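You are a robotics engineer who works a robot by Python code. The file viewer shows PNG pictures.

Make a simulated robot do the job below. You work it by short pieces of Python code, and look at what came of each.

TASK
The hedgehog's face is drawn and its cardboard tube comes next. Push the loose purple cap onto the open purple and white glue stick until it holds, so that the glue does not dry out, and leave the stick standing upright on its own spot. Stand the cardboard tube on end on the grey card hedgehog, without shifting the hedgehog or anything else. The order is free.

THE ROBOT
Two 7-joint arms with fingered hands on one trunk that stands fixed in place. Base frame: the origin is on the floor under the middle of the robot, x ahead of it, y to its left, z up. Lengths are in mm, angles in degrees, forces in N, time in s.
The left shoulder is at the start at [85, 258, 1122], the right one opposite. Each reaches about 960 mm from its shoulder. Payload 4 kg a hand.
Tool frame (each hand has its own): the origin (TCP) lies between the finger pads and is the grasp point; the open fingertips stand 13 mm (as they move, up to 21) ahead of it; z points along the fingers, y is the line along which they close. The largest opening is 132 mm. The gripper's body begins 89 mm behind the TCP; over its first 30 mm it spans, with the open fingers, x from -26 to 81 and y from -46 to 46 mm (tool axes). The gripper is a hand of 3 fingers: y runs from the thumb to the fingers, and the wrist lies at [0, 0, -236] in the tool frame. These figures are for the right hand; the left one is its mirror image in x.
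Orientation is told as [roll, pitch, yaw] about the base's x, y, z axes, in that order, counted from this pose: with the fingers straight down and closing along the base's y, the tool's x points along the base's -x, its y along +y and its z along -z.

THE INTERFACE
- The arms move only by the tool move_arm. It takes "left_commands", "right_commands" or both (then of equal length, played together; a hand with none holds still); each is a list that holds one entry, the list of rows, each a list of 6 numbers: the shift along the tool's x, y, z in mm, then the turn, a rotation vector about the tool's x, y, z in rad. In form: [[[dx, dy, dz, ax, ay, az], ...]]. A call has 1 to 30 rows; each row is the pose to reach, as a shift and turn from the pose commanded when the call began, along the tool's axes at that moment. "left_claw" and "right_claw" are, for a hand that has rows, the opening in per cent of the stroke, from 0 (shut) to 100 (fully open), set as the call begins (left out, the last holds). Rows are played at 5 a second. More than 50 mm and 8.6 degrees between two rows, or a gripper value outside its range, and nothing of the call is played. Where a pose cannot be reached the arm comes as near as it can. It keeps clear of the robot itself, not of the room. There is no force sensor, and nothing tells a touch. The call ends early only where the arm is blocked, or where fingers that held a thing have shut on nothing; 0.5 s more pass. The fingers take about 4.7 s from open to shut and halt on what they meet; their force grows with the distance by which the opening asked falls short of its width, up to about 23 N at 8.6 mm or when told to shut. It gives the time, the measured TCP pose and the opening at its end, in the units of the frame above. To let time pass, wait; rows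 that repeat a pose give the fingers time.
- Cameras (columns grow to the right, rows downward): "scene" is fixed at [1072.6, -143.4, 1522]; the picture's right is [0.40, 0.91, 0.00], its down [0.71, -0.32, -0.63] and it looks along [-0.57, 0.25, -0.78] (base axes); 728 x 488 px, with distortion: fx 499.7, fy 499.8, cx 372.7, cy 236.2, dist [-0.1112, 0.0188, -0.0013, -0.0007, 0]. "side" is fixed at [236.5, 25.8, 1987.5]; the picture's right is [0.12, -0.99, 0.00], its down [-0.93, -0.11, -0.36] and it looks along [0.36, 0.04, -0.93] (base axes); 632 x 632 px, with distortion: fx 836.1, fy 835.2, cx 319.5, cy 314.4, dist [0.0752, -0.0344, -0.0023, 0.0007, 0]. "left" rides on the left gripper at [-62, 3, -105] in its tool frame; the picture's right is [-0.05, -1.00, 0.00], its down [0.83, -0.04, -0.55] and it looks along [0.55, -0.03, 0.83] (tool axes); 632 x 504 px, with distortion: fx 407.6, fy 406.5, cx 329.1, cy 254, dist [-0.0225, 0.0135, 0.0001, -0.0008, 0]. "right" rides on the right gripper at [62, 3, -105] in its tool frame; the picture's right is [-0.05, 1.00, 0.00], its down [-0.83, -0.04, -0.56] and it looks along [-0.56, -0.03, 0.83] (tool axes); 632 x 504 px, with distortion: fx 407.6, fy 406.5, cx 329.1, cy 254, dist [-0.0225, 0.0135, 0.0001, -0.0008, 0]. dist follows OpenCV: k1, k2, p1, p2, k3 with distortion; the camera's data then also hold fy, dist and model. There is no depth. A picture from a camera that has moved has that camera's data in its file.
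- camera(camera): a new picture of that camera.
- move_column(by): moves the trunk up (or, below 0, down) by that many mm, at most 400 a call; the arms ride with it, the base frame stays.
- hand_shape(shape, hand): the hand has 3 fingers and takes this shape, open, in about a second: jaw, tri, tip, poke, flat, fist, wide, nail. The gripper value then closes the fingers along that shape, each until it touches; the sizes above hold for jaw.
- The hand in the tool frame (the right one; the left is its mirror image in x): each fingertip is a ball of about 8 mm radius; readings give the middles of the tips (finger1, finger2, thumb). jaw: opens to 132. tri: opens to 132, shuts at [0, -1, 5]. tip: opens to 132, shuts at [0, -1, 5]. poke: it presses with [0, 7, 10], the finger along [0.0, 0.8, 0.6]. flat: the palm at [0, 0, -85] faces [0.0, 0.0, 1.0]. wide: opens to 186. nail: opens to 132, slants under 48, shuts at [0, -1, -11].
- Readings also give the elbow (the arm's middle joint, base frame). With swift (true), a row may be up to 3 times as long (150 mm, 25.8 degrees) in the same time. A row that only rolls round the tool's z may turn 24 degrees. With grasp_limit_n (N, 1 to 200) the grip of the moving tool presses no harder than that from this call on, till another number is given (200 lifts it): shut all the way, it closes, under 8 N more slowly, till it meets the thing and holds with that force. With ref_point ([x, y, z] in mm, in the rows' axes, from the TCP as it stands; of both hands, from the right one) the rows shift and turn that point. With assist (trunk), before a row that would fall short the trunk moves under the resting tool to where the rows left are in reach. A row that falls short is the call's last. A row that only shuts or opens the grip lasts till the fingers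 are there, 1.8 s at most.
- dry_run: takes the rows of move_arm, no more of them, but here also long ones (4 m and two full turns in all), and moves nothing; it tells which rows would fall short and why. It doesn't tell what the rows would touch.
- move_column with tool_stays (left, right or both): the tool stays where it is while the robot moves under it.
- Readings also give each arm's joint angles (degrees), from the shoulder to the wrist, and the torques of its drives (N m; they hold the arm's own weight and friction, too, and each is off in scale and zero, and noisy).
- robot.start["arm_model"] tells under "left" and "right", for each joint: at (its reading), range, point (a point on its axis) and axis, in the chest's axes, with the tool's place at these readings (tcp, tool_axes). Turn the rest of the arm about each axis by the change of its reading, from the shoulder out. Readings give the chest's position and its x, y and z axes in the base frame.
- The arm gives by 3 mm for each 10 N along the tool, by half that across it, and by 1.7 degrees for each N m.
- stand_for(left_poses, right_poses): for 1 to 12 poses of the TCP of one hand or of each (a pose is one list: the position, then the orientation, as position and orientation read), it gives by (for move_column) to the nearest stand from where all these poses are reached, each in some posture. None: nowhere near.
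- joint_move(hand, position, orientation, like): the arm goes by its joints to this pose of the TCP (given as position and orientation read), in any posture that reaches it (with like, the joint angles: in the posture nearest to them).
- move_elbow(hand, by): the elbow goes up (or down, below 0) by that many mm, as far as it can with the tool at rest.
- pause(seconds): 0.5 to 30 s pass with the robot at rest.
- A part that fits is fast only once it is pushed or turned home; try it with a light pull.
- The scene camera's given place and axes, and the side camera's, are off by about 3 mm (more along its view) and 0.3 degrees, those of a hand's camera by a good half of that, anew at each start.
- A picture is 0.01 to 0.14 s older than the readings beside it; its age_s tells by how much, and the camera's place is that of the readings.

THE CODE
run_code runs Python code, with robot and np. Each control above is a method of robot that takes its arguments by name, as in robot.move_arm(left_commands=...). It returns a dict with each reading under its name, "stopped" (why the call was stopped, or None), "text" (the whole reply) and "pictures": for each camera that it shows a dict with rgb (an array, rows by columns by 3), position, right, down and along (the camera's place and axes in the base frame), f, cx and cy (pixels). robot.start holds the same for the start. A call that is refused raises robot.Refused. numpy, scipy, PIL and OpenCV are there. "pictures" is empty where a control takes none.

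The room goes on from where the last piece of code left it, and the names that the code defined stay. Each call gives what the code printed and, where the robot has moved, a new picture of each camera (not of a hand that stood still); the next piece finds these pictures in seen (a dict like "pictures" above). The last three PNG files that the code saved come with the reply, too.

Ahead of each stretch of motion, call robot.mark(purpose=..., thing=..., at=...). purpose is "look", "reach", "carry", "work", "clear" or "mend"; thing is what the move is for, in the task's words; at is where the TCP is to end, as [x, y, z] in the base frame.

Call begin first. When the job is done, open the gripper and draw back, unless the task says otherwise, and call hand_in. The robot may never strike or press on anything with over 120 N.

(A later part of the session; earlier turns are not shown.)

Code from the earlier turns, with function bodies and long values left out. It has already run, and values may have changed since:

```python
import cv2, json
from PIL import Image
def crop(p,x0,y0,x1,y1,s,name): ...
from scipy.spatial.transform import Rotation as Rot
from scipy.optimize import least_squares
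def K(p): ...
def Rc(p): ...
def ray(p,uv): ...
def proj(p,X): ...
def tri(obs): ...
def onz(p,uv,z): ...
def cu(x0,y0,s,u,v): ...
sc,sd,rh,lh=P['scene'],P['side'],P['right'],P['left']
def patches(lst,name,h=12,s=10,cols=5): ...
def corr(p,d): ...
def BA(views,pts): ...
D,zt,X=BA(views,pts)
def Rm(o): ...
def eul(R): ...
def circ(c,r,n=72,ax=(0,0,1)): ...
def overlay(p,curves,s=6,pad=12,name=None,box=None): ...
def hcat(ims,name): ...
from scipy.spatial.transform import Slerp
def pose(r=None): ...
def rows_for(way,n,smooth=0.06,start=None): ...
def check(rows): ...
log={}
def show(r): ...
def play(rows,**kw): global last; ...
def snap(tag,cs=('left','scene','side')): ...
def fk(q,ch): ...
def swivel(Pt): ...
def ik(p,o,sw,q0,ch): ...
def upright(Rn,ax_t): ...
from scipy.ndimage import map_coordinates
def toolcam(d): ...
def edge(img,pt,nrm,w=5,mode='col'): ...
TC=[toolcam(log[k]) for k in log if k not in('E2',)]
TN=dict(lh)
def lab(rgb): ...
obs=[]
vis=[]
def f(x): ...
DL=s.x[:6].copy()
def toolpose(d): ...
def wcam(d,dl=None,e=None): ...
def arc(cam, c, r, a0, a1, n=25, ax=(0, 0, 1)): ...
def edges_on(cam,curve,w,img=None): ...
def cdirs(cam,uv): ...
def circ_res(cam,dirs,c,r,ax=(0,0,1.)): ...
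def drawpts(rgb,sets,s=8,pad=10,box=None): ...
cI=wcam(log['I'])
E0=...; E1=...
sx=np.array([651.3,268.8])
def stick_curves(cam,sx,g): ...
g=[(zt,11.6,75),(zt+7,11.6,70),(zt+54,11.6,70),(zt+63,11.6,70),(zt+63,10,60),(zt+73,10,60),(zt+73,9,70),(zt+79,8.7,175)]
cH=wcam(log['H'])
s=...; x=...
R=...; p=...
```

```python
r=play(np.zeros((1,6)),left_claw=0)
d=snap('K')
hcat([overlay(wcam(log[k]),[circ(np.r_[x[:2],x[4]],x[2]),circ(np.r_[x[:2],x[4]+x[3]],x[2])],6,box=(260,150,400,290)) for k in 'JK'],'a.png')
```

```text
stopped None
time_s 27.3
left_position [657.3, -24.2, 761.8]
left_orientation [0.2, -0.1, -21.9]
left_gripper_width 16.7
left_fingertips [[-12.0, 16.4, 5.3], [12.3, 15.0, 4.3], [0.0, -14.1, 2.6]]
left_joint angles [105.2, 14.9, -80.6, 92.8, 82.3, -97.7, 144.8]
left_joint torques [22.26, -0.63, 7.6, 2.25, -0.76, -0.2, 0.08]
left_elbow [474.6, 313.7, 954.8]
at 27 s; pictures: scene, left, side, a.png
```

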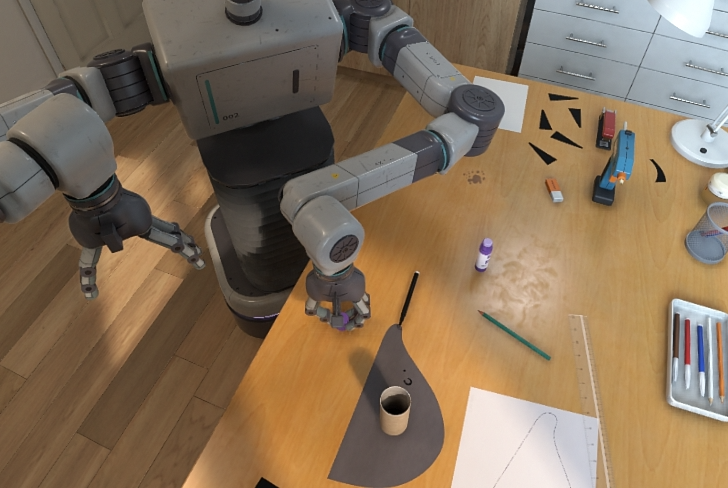

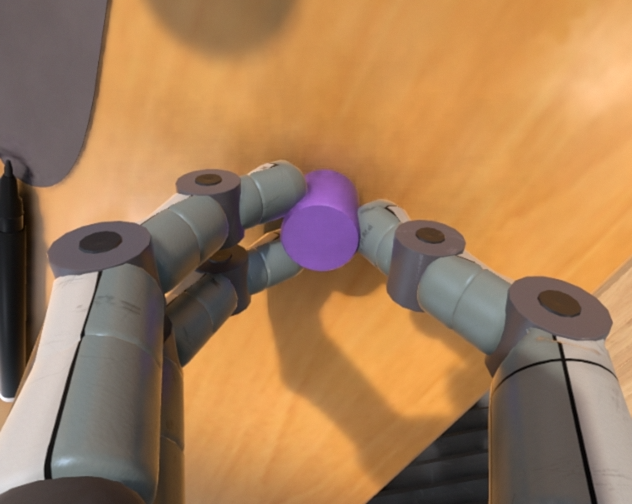

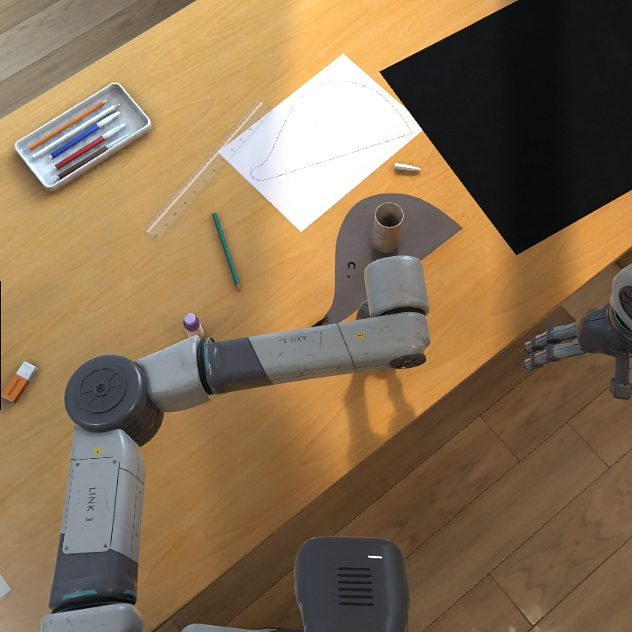

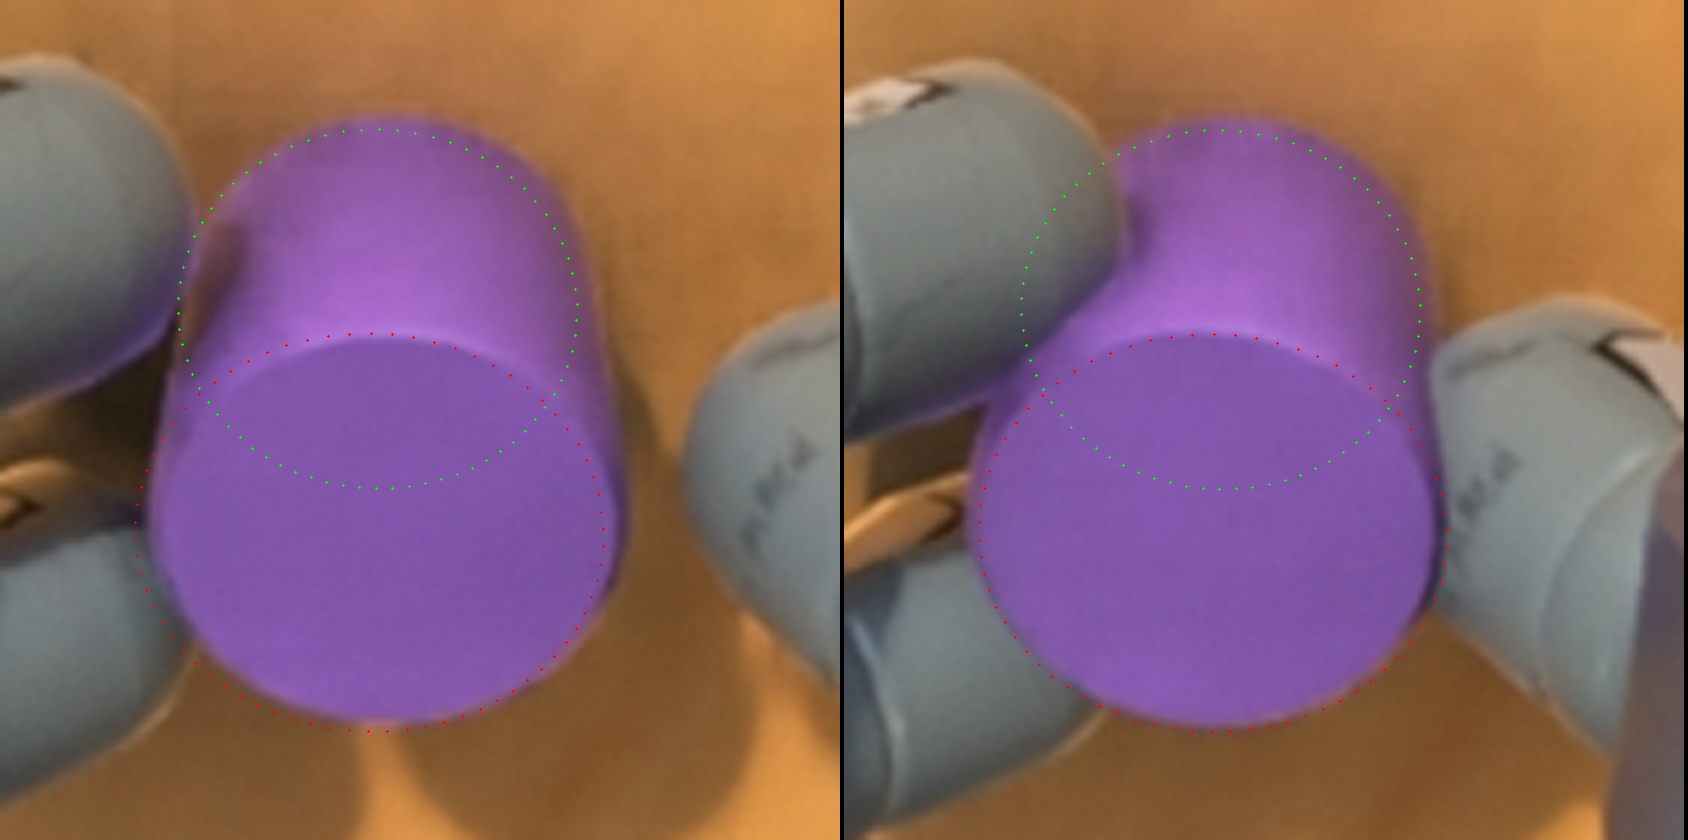

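```python
def tcam(d):
    q=corr(TN,DL);q['rgb']=d['left']['rgb'];return q
def side_line(cam,c,ax,r,sg,h0,h1,n=10):
    v=cam['position']-c;v=v-ax*(v@ax);L=np.linalg.norm(v);v/=L;w=np.cross(ax,v);a=np.arccos(r/L)*sg
    return c+r*(np.cos(a)*v+np.sin(a)*w)+np.outer(np.linspace(h0,h1,n),ax)
def side_res(cam,dirs,c,ax,r):
    dw=dirs@Rc(cam);n=np.cross(dw,ax);n/=np.linalg.norm(n,axis=1)[:,None]
    return (np.abs(n@(c-cam['position']))-r)*cam['f']/((c-cam['position'])@cam['along'])
def fitcap(d,x,r=11.45,h=24.9,bot=(-75,25),free=None):
    c=tcam(d);img=lab(c['rgb']);x=np.array(x,float)
    def un(x):
        a=np.array([x[3],x[4],-1]);return x[:3],a/np.linalg.norm(a)
    for w in (5,3,2):
        b,a=un(x)
        E=[edges_on(c,arc(c,b,r,*bot,ax=a),w,img),edges_on(c,arc(c,b+h*a,r,95,265,30,ax=a),w,img),edges_on(c,arc(c,b+h*a,r-.3,-55,55,ax=a),w,img[...,:1]),edges_on(c,side_line(c,b,a,r,-1,0,6,5),w,img)]
        dd=[cdirs(c,e) for e in E]
        def f(x):
            b,a=un(x);return np.r_[circ_res(c,dd[0],b,r,a),circ_res(c,dd[1],b+(h-.3)*a,r,a),circ_res(c,dd[2],b+h*a,r-.3,a),side_res(c,dd[3],b,a,r)]
        s=least_squares(f,x,loss='soft_l1',f_scale=.3);x=s.x
    print('cap in tool',x[:3].round(2),np.degrees(x[3:]).round(2),np.std(s.fun).round(2))
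    return x,drawpts(c['rgb'],E,7)
xJ,i1=fitcap(log['J'],[0,3,21,0,0]);xK,i2=fitcap(log['K'],[0,3,21,0,.04])
p,R=toolpose(log['J']);print('vertical in tool',np.degrees(R.T@[0,0,1.]),p)
hcat([i1,i2],'a.png')
p,R=toolpose(log['K'])
cap_ax=np.array([0,xK[4]-xJ[4],-1]);cap_ax/=np.linalg.norm(cap_ax);cap_b=np.array([-.5,xK[1],21.3])
Rt=upright(Rm([0,0,0]),cap_ax);pt=np.array([650.6,269.4,866])-Rt@cap_b;print(pt,eul(Rt))
rows=rows_for([(p+[0,0,60],R),(pt+[0,-110,8],Slerp([0,1],Rot.from_matrix([R,Rt]))(.7).as_matrix()),(pt,Rt)],18,smooth=.06,start=(p,R))
dr=robot.dry_run(left_commands=[rows.tolist()]);print(dr['text'])
if dr['text'].startswith('every row') and abs(eul(Rt)[0])<5:
    robot.mark(purpose='carry',thing='purple cap',at=(pt-[0,0,43]).round(1).tolist())
    r=play(rows);d=snap('L')
    xL,i3=fitcap(d,xK);hcat([i1,i2,i3],'a.png')
    crop(d['left'],260,50,400,290,6,'b.png')
    crop(d['scene'],450,180,540,285,10,'c.png')
```

```text
cap in tool [-0.15  2.63 21.11] [ 1.31 -0.29] 0.43
cap in tool [-0.36  2.8  20.27] [0.58 2.71] 0.41
vertical in tool [ -0.07127216   0.19391764 -57.29540703] [656.9314499  -23.82173056 762.00880869]
[650.1        265.49011936 887.12413932] [3.00375179 0.         0.        ]
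every row is in reach
left fingertips at the last pose, as now bent (base frame): [[663.0, 283.0, 882.0], [639.0, 282.0, 883.0], [651.0, 253.0, 883.0]]
stopped None
time_s 31.8
left_position [650.6, 267.5, 886.0]
left_orientation [3.0, 0.1, 0.0]
left_gripper_width 11.8
left_fingertips [[-12.4, 20.1, 5.5], [12.5, -1.7, -1.1], [0.5, -10.5, 3.7]]
left_joint angles [123.0, 52.1, -82.9, 107.8, 98.7, -104.7, 146.8]
left_joint torques [19.53, -1.28, 7.73, -0.59, -0.78, -0.23, 0.07]
left_elbow [366.2, 506.4, 1038.1]
cap in tool [-2.34  1.31 19.55] [2.91 7.58] 1.03
at 32 s; pictures: scene, left, side, b.png, c.png
```

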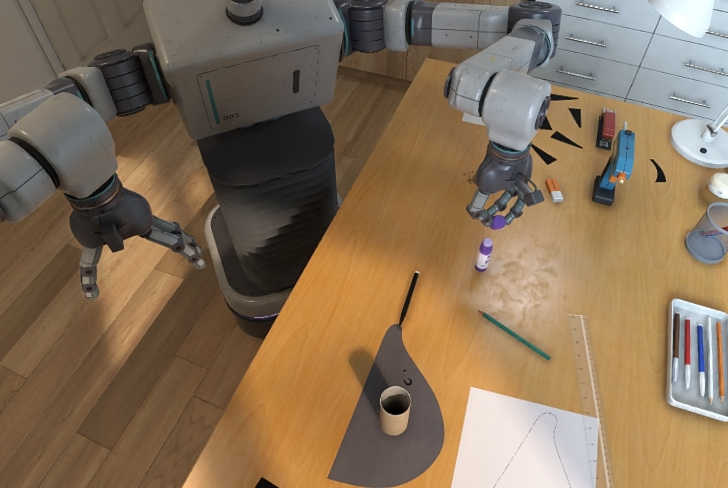

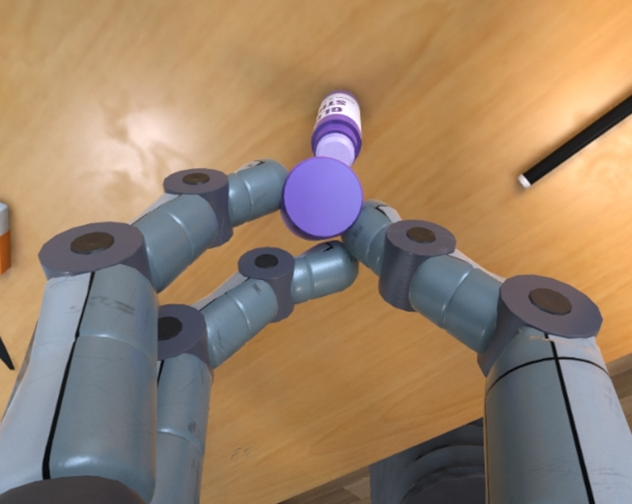

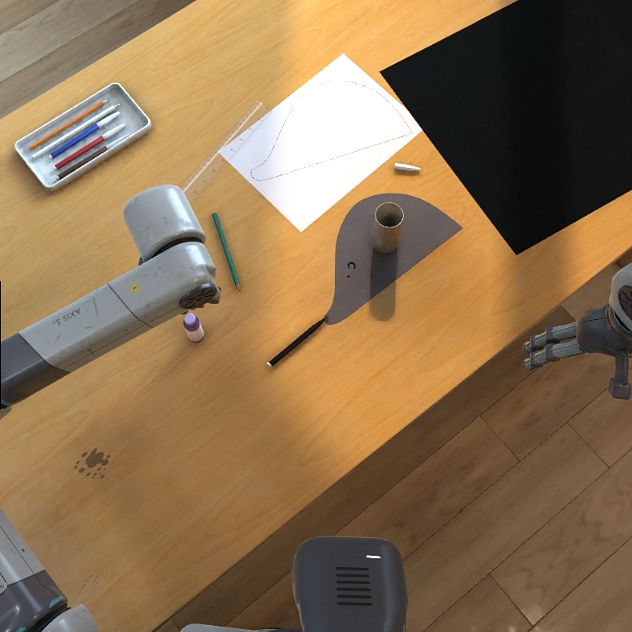

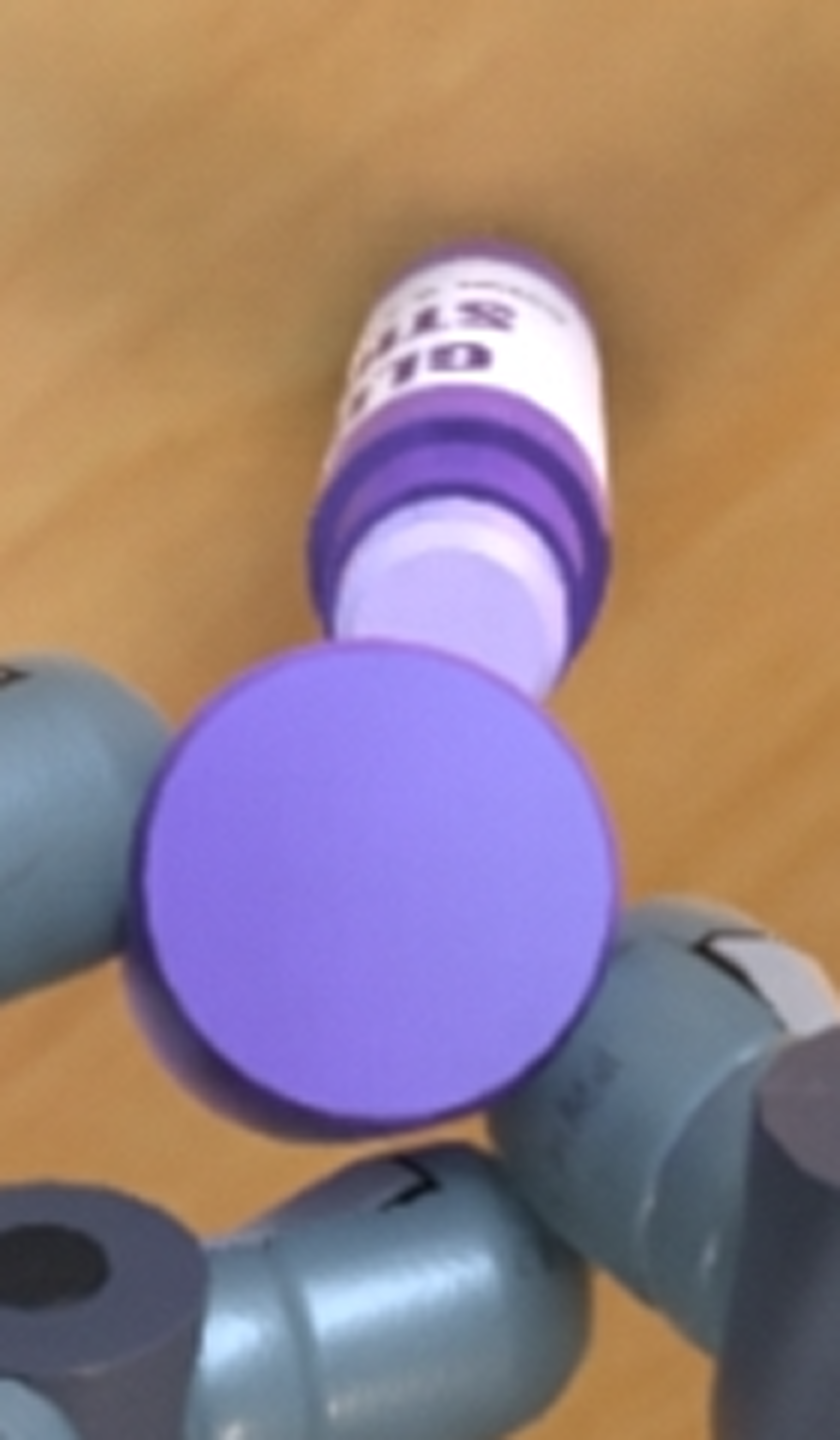

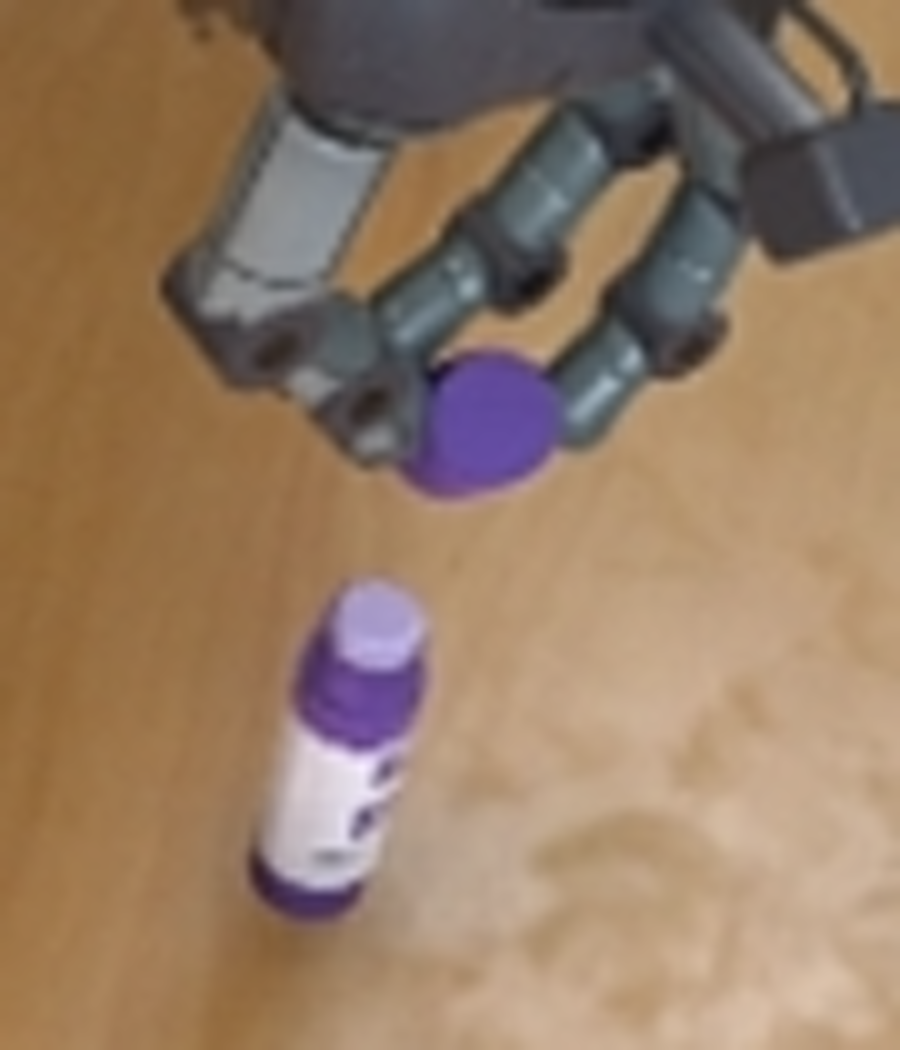

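```python
def snapavg(tag,cam='left',n=4):
    ims=[robot.camera(camera=cam)['pictures'][cam]['rgb'].astype(float) for _ in range(n)]
    first=log[tag][cam]['rgb']
    log[tag][cam+'0']=dict(log[tag][cam]);log[tag][cam]=dict(log[tag][cam])
    log[tag][cam]['rgb']=np.clip(np.mean(ims,0).round(),0,255).astype(np.uint8)
    return first,log[tag][cam]['rgb']
f0,f1=snapavg('L');snapavg('L','scene')
def fitcap2(c,x,r=11.45,h=24.9,ch=.55,ws=(5,3,2),verbose=True):
    img=lab(c['rgb']);x=np.array(x,float)
    def un(x):
        a=np.array([x[3],x[4],-1]);return x[:3],a/np.linalg.norm(a)
    def iarc(cen,rr,a,a0,a1,n):
        e1=c['right']-a*(c['right']@a);e1/=np.linalg.norm(e1);e2=np.cross(e1,a)
        t=np.radians(np.linspace(a0,a1,n));return cen+rr*(np.outer(np.cos(t),e1)+np.outer(np.sin(t),e2))
    for w in ws:
        t,a=un(x)
        E=[edges_on(c,iarc(t,r-ch,a,25,205,36),min(w,3),img[...,:1]),edges_on(c,iarc(t-ch*a,r,a,-138,-105,8),w,img[...,1:]),edges_on(c,iarc(t-ch*a,r,a,-42,3,10),w,img[...,1:]),edges_on(c,iarc(t-h*a,r,a,95,165,16),w,img[...,1:])]
        dd=[cdirs(c,e) for e in E]
        def f(x):
            t,a=un(x);return np.r_[circ_res(c,dd[0],t,r-ch,a),circ_res(c,dd[1],t-ch*a,r,a),circ_res(c,dd[2],t-ch*a,r,a),circ_res(c,dd[3],t-h*a,r,a)]
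        s=least_squares(f,x,loss='soft_l1',f_scale=.3);x=s.x
    t,a=un(x)
    if verbose: print('top',t.round(2),'axis',a.round(3),'bottom',(t-h*a).round(2),np.std(s.fun).round(2))
    return x,t,a,drawpts(c['rgb'],E+[proj(c,circ(t-h*a,r,ax=a))],7)
c=tcam(log['L']);xL,tL,aL,i1=fitcap2(c,[-11.5,3.5,0,-.63,-.14])
c0=dict(c);c0['rgb']=f0;_,_,_,i0=fitcap2(c0,xL)
hcat([i0,i1],'a.png')
p,R=toolpose(log['L'])
overlay(corr(log['L']['scene'],D['scene']),[circ(p+R@tL,11.45,ax=R@aL),circ(p+R@(tL-24.9*aL),11.45,ax=R@aL),circ([650.6,269.4,740.5],11.45),circ([650.6,269.4,820],7.5)],12,pad=12,name='b.png');
print(eul(upright(R,aL)))
```

```text
top [-12.79   3.47  -2.48] axis [-0.548 -0.121 -0.827] bottom [ 0.86  6.47 18.12] 0.13
top [-12.79   3.47  -2.48] axis [-0.549 -0.12  -0.827] bottom [ 0.87  6.45 18.12] 0.14
[ -8.29477855 -33.25632781   3.33998135]
at 32 s; pictures: a.png, b.png
```

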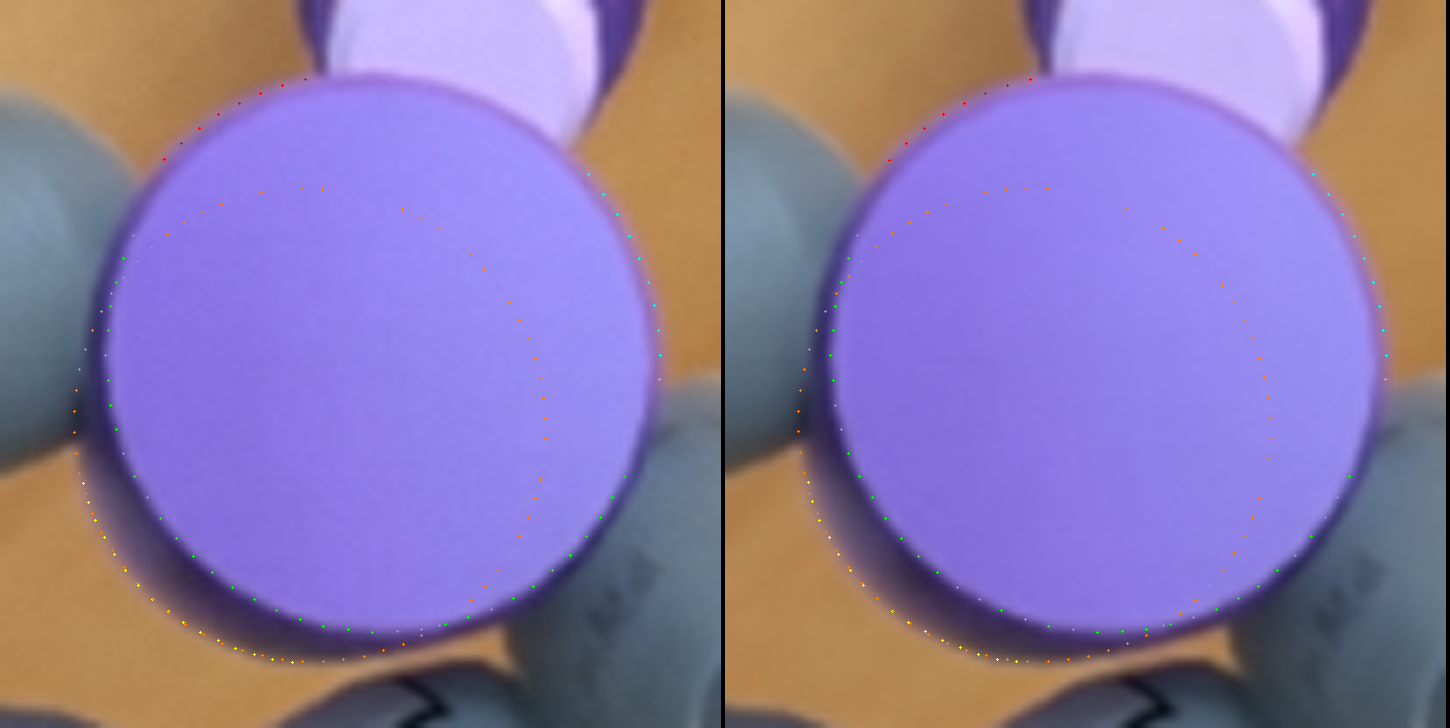

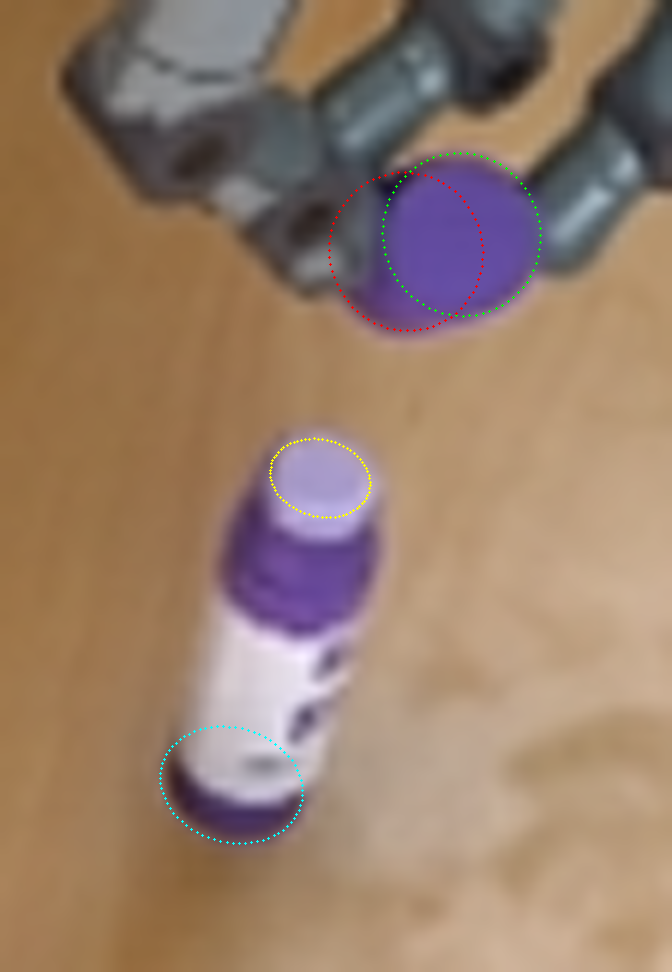

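```python
zt=740.7
GX0,GY0,RES=900,520,0.5
gy,gx=np.meshgrid(GY0-RES*np.arange(900),GX0-RES*np.arange(1100))
def ortho(cam,z=None):
    z=zt if z is None else z
    Xw=np.c_[gx.ravel(),gy.ravel(),np.full(gx.size,z)]
    cc=(Xw-cam['position'])@Rc(cam).T
    xn,yn=cc[:,0]/cc[:,2],cc[:,1]/cc[:,2];r2=xn*xn+yn*yn;k1,k2,p1,p2,_=cam['dist']
    s=1+k1*r2+k2*r2*r2
    u=cam['f']*(xn*s+2*p1*xn*yn+p2*(r2+2*xn*xn))+cam['cx'];v=cam['fy']*(yn*s+p1*(r2+2*yn*yn)+2*p2*xn*yn)+cam['cy']
    bad=(cc[:,2]<10)|(r2>1.3);u[bad]=-10
    u=u.reshape(gx.shape).astype(np.float32);v=v.reshape(gx.shape).astype(np.float32)
    rgb=cam['rgb'].astype(np.float32)
    m=((rgb[...,0]-rgb[...,2]>45)&(rgb[...,0]<250)&(rgb[...,1]>rgb[...,2]+15)&(rgb[...,0]>110)).astype(np.uint8)
    m=cv2.erode(m,np.ones((9,9)),borderValue=0)
    g=cv2.remap(np.log(rgb@np.array([.3,.59,.11],np.float32)+5),u,v,cv2.INTER_CUBIC);M=cv2.remap(m,u,v,cv2.INTER_NEAREST).astype(np.float32)
    bl=lambda a,s:cv2.GaussianBlur(a*M,(0,0),s)/(cv2.GaussianBlur(M,(0,0),s)+1e-6)
    return (bl(g,1.3)-bl(g,5))*M,M
def match(ca,cb,h=24,sr=9,step=28):
    (A,Ma),(B,Mb)=ortho(ca),ortho(cb);out=[]
    for i in range(h+sr,A.shape[0]-h-sr,step):
        for j in range(h+sr,A.shape[1]-h-sr,step):
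            if Ma[i-h:i+h+1,j-h:j+h+1].min()<1 or Mb[i-h-3:i+h+4,j-h-3:j+h+4].min()<1: continue
            C=cv2.matchTemplate(B[i-h-sr:i+h+sr+1,j-h-sr:j+h+sr+1],A[i-h:i+h+1,j-h:j+h+1],cv2.TM_CCOEFF_NORMED)
            a,b=np.unravel_index(C.argmax(),C.shape)
            if C.max()<.55 or a in(0,2*sr) or b in(0,2*sr): continue
            g=np.array([C[a+1,b]-C[a-1,b],C[a,b+1]-C[a,b-1]])/2
            hxy=(C[a+1,b+1]+C[a-1,b-1]-C[a+1,b-1]-C[a-1,b+1])/4
            H=-np.array([[C[a+1,b]+C[a-1,b]-2*C[a,b],hxy],[hxy,C[a,b+1]+C[a,b-1]-2*C[a,b]]],float)
            ev,V=np.linalg.eigh(H)
            if ev[0]<=.003: continue
            o=np.linalg.solve(H,g)
            if np.abs(o).max()>1.5: continue
            Pa=np.array([gx[i,j],gy[i,j],zt]);Pb=Pa-RES*np.r_[a+o[0]-sr,b+o[1]-sr,0]
            W=(V*np.sqrt(ev/.15)).T/.08*np.sqrt(.2/(1.03-C.max()))
            out.append((proj(ca,Pa)[0],proj(cb,Pb)[0],W,C.max(),Pa))
    if len(out)<5: return None
    return cdirs(ca,[o[0] for o in out]),cdirs(cb,[o[1] for o in out]),np.array([o[2] for o in out]),np.array([o[3] for o in out]),np.array([o[4] for o in out])
VK=['A','B','C','D','L','S']
MT={}
import itertools
for a,b in itertools.combinations(VK,2):
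    m=match(wcam(log[a]),wcam(log[b]))
    if m: MT[a,b]=m;print(a,b,len(m[0]),m[3].mean().round(2))
hcat([np.repeat(np.clip(128+ortho(wcam(log[k]))[0]*5000,0,255).astype(np.uint8)[...,None],3,2) for k in 'BL'],'a.png')
g=[(zt,11.45,75),(zt+9.5,11.45,70),(zt+55.5,11.45,70),(zt+65,11.45,70),(zt+65,9.8,60),(zt+75.5,9.8,60),(zt+75.5,8.6,70),(zt+81.5,7.5,175)]
hcat([overlay(wcam(log[k]),stick_curves(wcam(log[k]),[650.9,269.6],g),9,pad=6) for k in 'BCL'],'b.png')
```

```text
A B 274 0.88
A C 268 0.88
A D 87 0.88
A L 80 0.86
A S 238 0.84
B C 275 0.9
B D 85 0.9
B L 51 0.89
B S 81 0.88
C D 86 0.9
C L 51 0.88
C S 78 0.89
D L 15 0.88
L S 113 0.82
at 32 s; pictures: a.png, b.png
```

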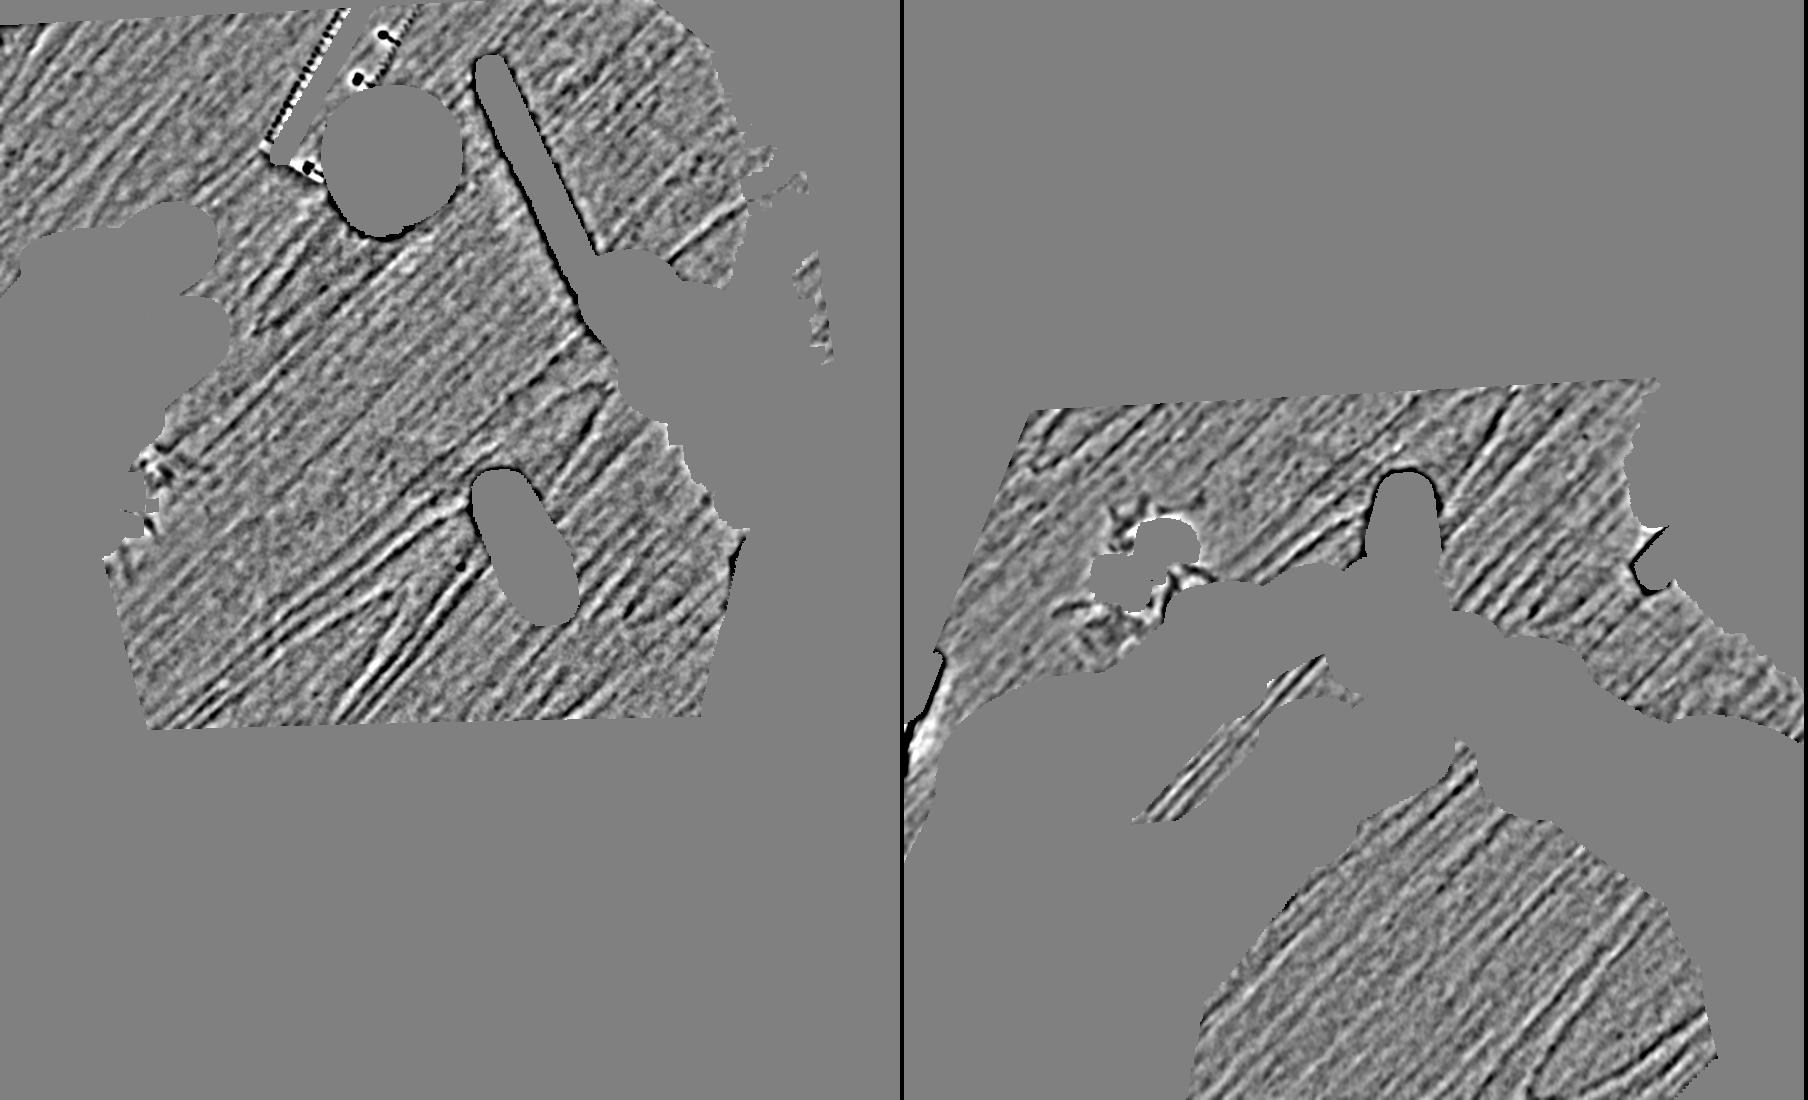

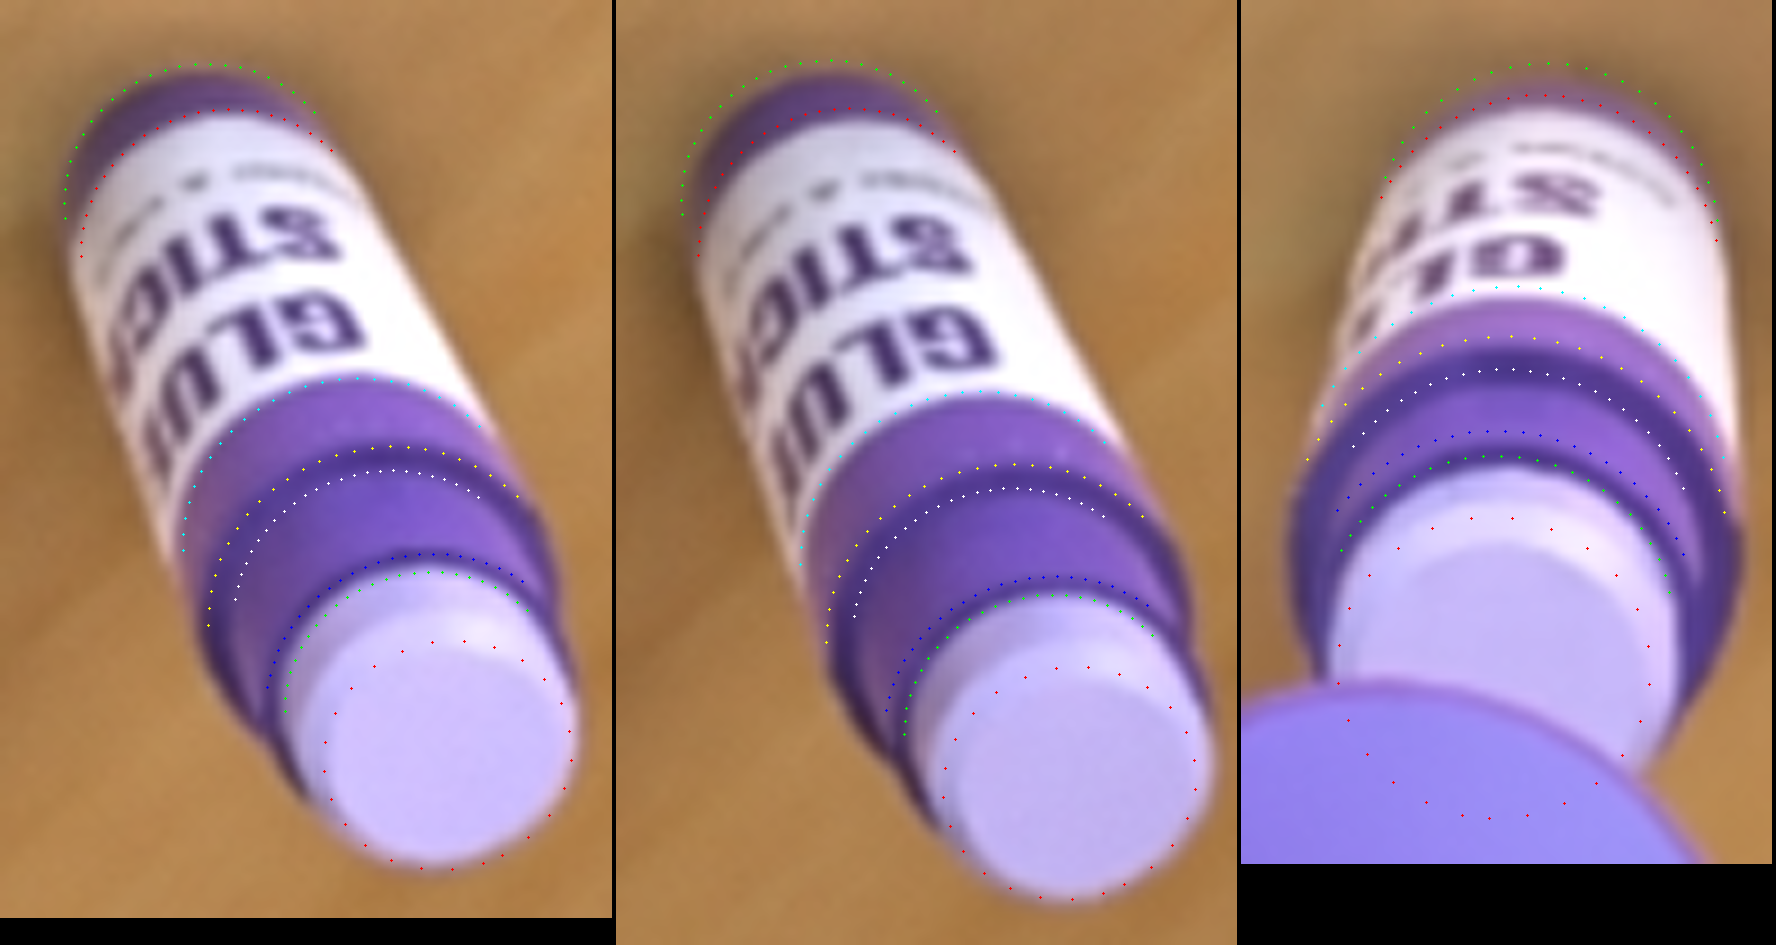

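```python
DL0=DL.copy()
def hit(cam,dirs,z):
    dw=dirs@Rc(cam);o=cam['position'];return (o+dw*((z-o[2])/dw[:,2])[:,None])[:,:2]
def mres(ca,cb,m,z): return np.einsum('nij,nj->ni',m[2],hit(ca,m[0],z)-hit(cb,m[1],z)).ravel()/2
def f(x):
    dl=x[:6];z=x[6];C={k:wcam(log[k],dl,x[7+6*i:13+6*i]) for i,k in enumerate(VK)}
    r=[(dl-DL0)/np.array([.35,.3,.5,.1,.1,.12]),x[7:]/np.tile([.5,.5,.5,.08,.08,.08],len(VK))]
    for (a,b),m in MT.items(): r.append(mres(C[a],C[b],m,z))
    return np.concatenate(r)
s=least_squares(f,np.r_[DL0,zt,np.zeros(6*len(VK))],loss='soft_l1',x_scale='jac')
print(s.x[:7].round(2),np.sqrt(np.diag(np.linalg.inv(s.jac.T@s.jac)))[:7].round(2));print(s.x[7:].reshape(-1,6).round(2),np.median(np.abs(s.fun)))
DL=s.x[:6].copy();zt=s.x[6]
CAM={k:wcam(log[k],DL,s.x[7+6*i:13+6*i]) for i,k in enumerate(VK)}
# stick: x,y, z label low, label high, shoulder, neck top, r body, r neck, r glue
y=np.array([650.5,269.6,9.5,55.5,65,75.5,11.45,9.8,8.7,0,0])
def feats(y): return [(y[2],y[6],55),(y[3],y[6],60),(y[4],y[6],60),(y[4],y[7],45),(y[5],y[7],45),(y[5],y[8],65)]
Z=np.array([0,0,1.])
for w in (2,1.5,1.25):
    OB=[];EE={}
    for k in 'ABCL':
        c=CAM[k];img=lab(c['rgb'])[...,:1];EE[k]=[]
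        for i,(z,rr,a) in enumerate(feats(y)):
            if k=='A' and i in(2,3,4): continue
            e=edges_on(c,arc(c,np.r_[y[:2],zt+z],rr,-a,a),w,img);OB.append((c,i,cdirs(c,e)));EE[k].append(e)
        for sg in(-1,1):
            e=edges_on(c,side_line(c,np.r_[y[:2],zt],Z,y[6],sg,15,50),w+.5,lab(c['rgb']));OB.append((c,-1,cdirs(c,e)));EE[k].append(e)
            e=edges_on(c,arc(c,np.r_[y[:2],zt+y[4]],y[6],sg*90,sg*115,10),w+.5,img);OB.append((c,2,cdirs(c,e)));EE[k].append(e)
    def fs(y):
        F=feats(y);return np.concatenate([y[9:]*.1]+[(circ_res(c,dd,np.r_[y[:2],zt+F[i][0]],F[i][1]+(y[10] if i<2 else 0)) if i>=0 else side_res(c,dd,np.r_[y[:2],zt+30],Z,y[6]+y[9])) for c,i,dd in OB])
    s2=least_squares(fs,y,loss='soft_l1',f_scale=.2);y=s2.x
    print(y.round(2),np.std(s2.fun))
ST=y.copy()
hcat([drawpts(CAM[k]['rgb'],EE[k],8) for k in 'BCL'],'a.png')
hcat([overlay(CAM[k],[circ(np.r_[y[:2],zt+82],7.2)],8,pad=14) for k in 'ABL'],'b.png')
```

```text
[-8.1000e-01 -2.0000e-01 -2.2000e-01  1.6000e-01  1.2000e-01  1.9000e-01
  7.4225e+02] [0.35 0.31 0.64 0.06 0.06 0.1  1.28]
[[-0.32  0.31 -0.68 -0.01 -0.03 -0.02]
 [-0.51 -0.22 -0.55 -0.   -0.02 -0.  ]
 [ 0.07  0.39  0.19  0.08 -0.08 -0.05]
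 [-0.37 -0.72  0.35 -0.04  0.02 -0.01]
 [ 0.6   0.65  0.01 -0.02  0.03  0.05]
 [ 1.43 -0.5   0.36 -0.01 -0.02  0.06]] 0.28451929720066244
[650.51 269.35   8.35  53.95  64.04  75.08  11.08  10.07   9.25   0.97
   0.66] 0.8691158576746326
[6.5025e+02 2.6918e+02 7.2400e+00 5.2770e+01 6.3730e+01 7.5160e+01
 1.1020e+01 1.0420e+01 9.8700e+00 6.3000e-01 4.4000e-01] 0.7304733210491614
[6.5015e+02 2.6905e+02 6.3300e+00 5.1740e+01 6.3630e+01 7.5200e+01
 1.1010e+01 1.0580e+01 1.0110e+01 4.1000e-01 1.5000e-01] 0.6061685177969165
at 32 s; pictures: a.png, b.png
```

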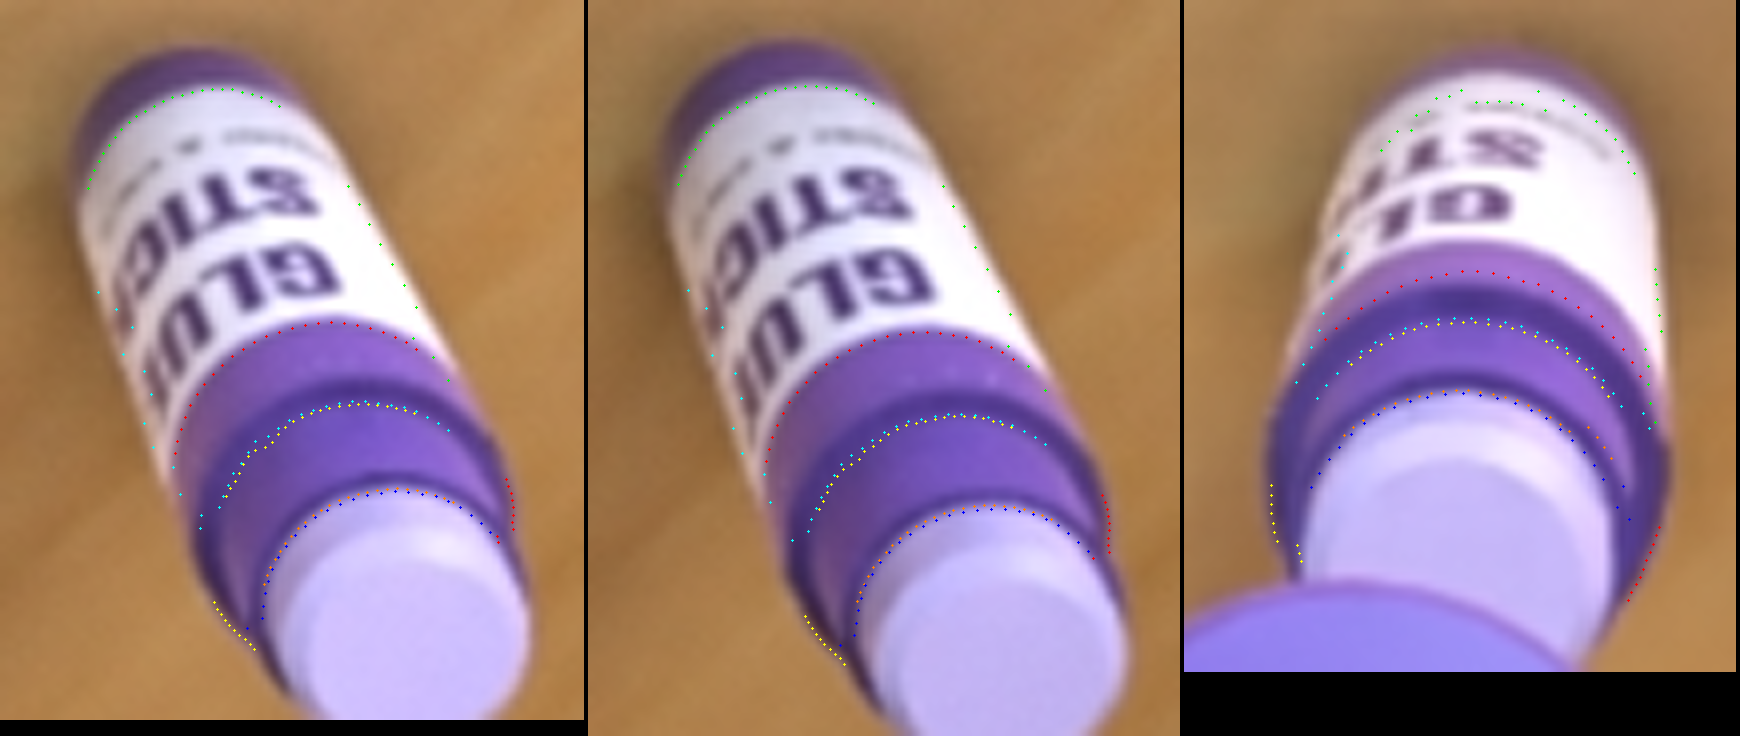

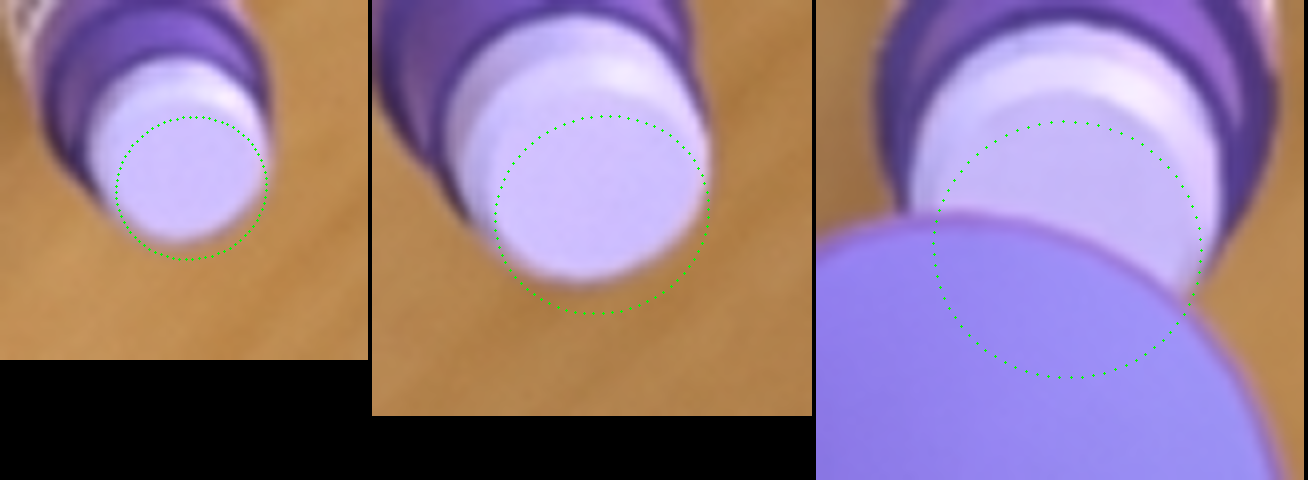

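```python
def sedges(cam,curve,cen,w,Y,pol):
    # pol +1: brighter toward cen
    U=proj(cam,curve);c=proj(cam,cen)[0];T=np.gradient(U,axis=0);T/=np.linalg.norm(T,axis=1)[:,None];out=[]
    s=np.arange(-w-2,w+2.01,.1)
    for u,t in zip(U,T):
        n=np.array([-t[1],t[0]]);n*=np.sign(n@(c-u))
        pr=np.mean([map_coordinates(Y,(u+np.outer(s,n)+o*t)[:,::-1].T,order=3,prefilter=False,mode='nearest') for o in(-.7,0,.7)],0)
        g=pol*np.gradient(pr);i=20+np.argmax(g[20:-20]);out.append(u+n*s[i])
    return np.array(out)
y=np.array([651.2,269.4,9.,53.5,63,73.5,11.45,9.8,8.7,0,0]);pol=[1,-1,-1,1,-1,1]
for it,w in enumerate((4,2.5,2,1.5)):
    OB=[];EE={}
    for k in 'ABCL':
        c=CAM[k];Y=lab(c['rgb'])[...,0];Y=(Y/255)**1.0;EE[k]=[]
        for i,(z,rr,a) in enumerate(feats(y)):
            if k=='A' and i in(2,3,4): continue
            cen=np.r_[y[:2],zt+z]
            e=sedges(c,arc(c,cen,rr,-a,a),cen,w,Y,pol[i]);OB.append((c,i,cdirs(c,e)));EE[k].append(e)
        for sg in(-1,1):
            e=sedges(c,side_line(c,np.r_[y[:2],zt],Z,y[6],sg,15,50),np.r_[y[:2],zt+30],w,Y,1);OB.append((c,-1,cdirs(c,e)));EE[k].append(e)
            cen=np.r_[y[:2],zt+y[4]]
            e=sedges(c,arc(c,cen,y[6],sg*90,sg*115,10),cen,w,Y,-1);OB.append((c,2,cdirs(c,e)));EE[k].append(e)
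    s2=least_squares(fs,y,loss='soft_l1',f_scale=.2);y=s2.x
    np.set_printoptions(suppress=True);print(y.round(2),np.std(s2.fun))
ST=y.copy()
hcat([drawpts(CAM[k]['rgb'],EE[k],8) for k in 'BCL'],'a.png')
hcat([overlay(CAM[k],[circ(np.r_[y[:2],zt+79.5],7.2),circ(np.r_[y[:2],zt+y[4]],y[6]),circ(np.r_[y[:2],zt],y[6])],8,pad=8) for k in 'ABL'],'b.png')
```

```text
[651.52 269.48  10.5   54.69  63.8   73.57  11.64   9.68   8.41   0.38
   0.12] 0.7385357275859051
[651.51 269.48  10.49  54.67  63.78  73.57  11.63   9.69   8.41   0.42
   0.13] 0.37460132673475344
[651.5  269.48  10.52  54.69  63.78  73.57  11.63   9.69   8.42   0.42
   0.14] 0.3032736976710419
[651.5  269.48  10.52  54.69  63.77  73.57  11.63   9.69   8.42   0.43
   0.15] 0.24093263461863731
at 32 s; pictures: a.png, b.png
```

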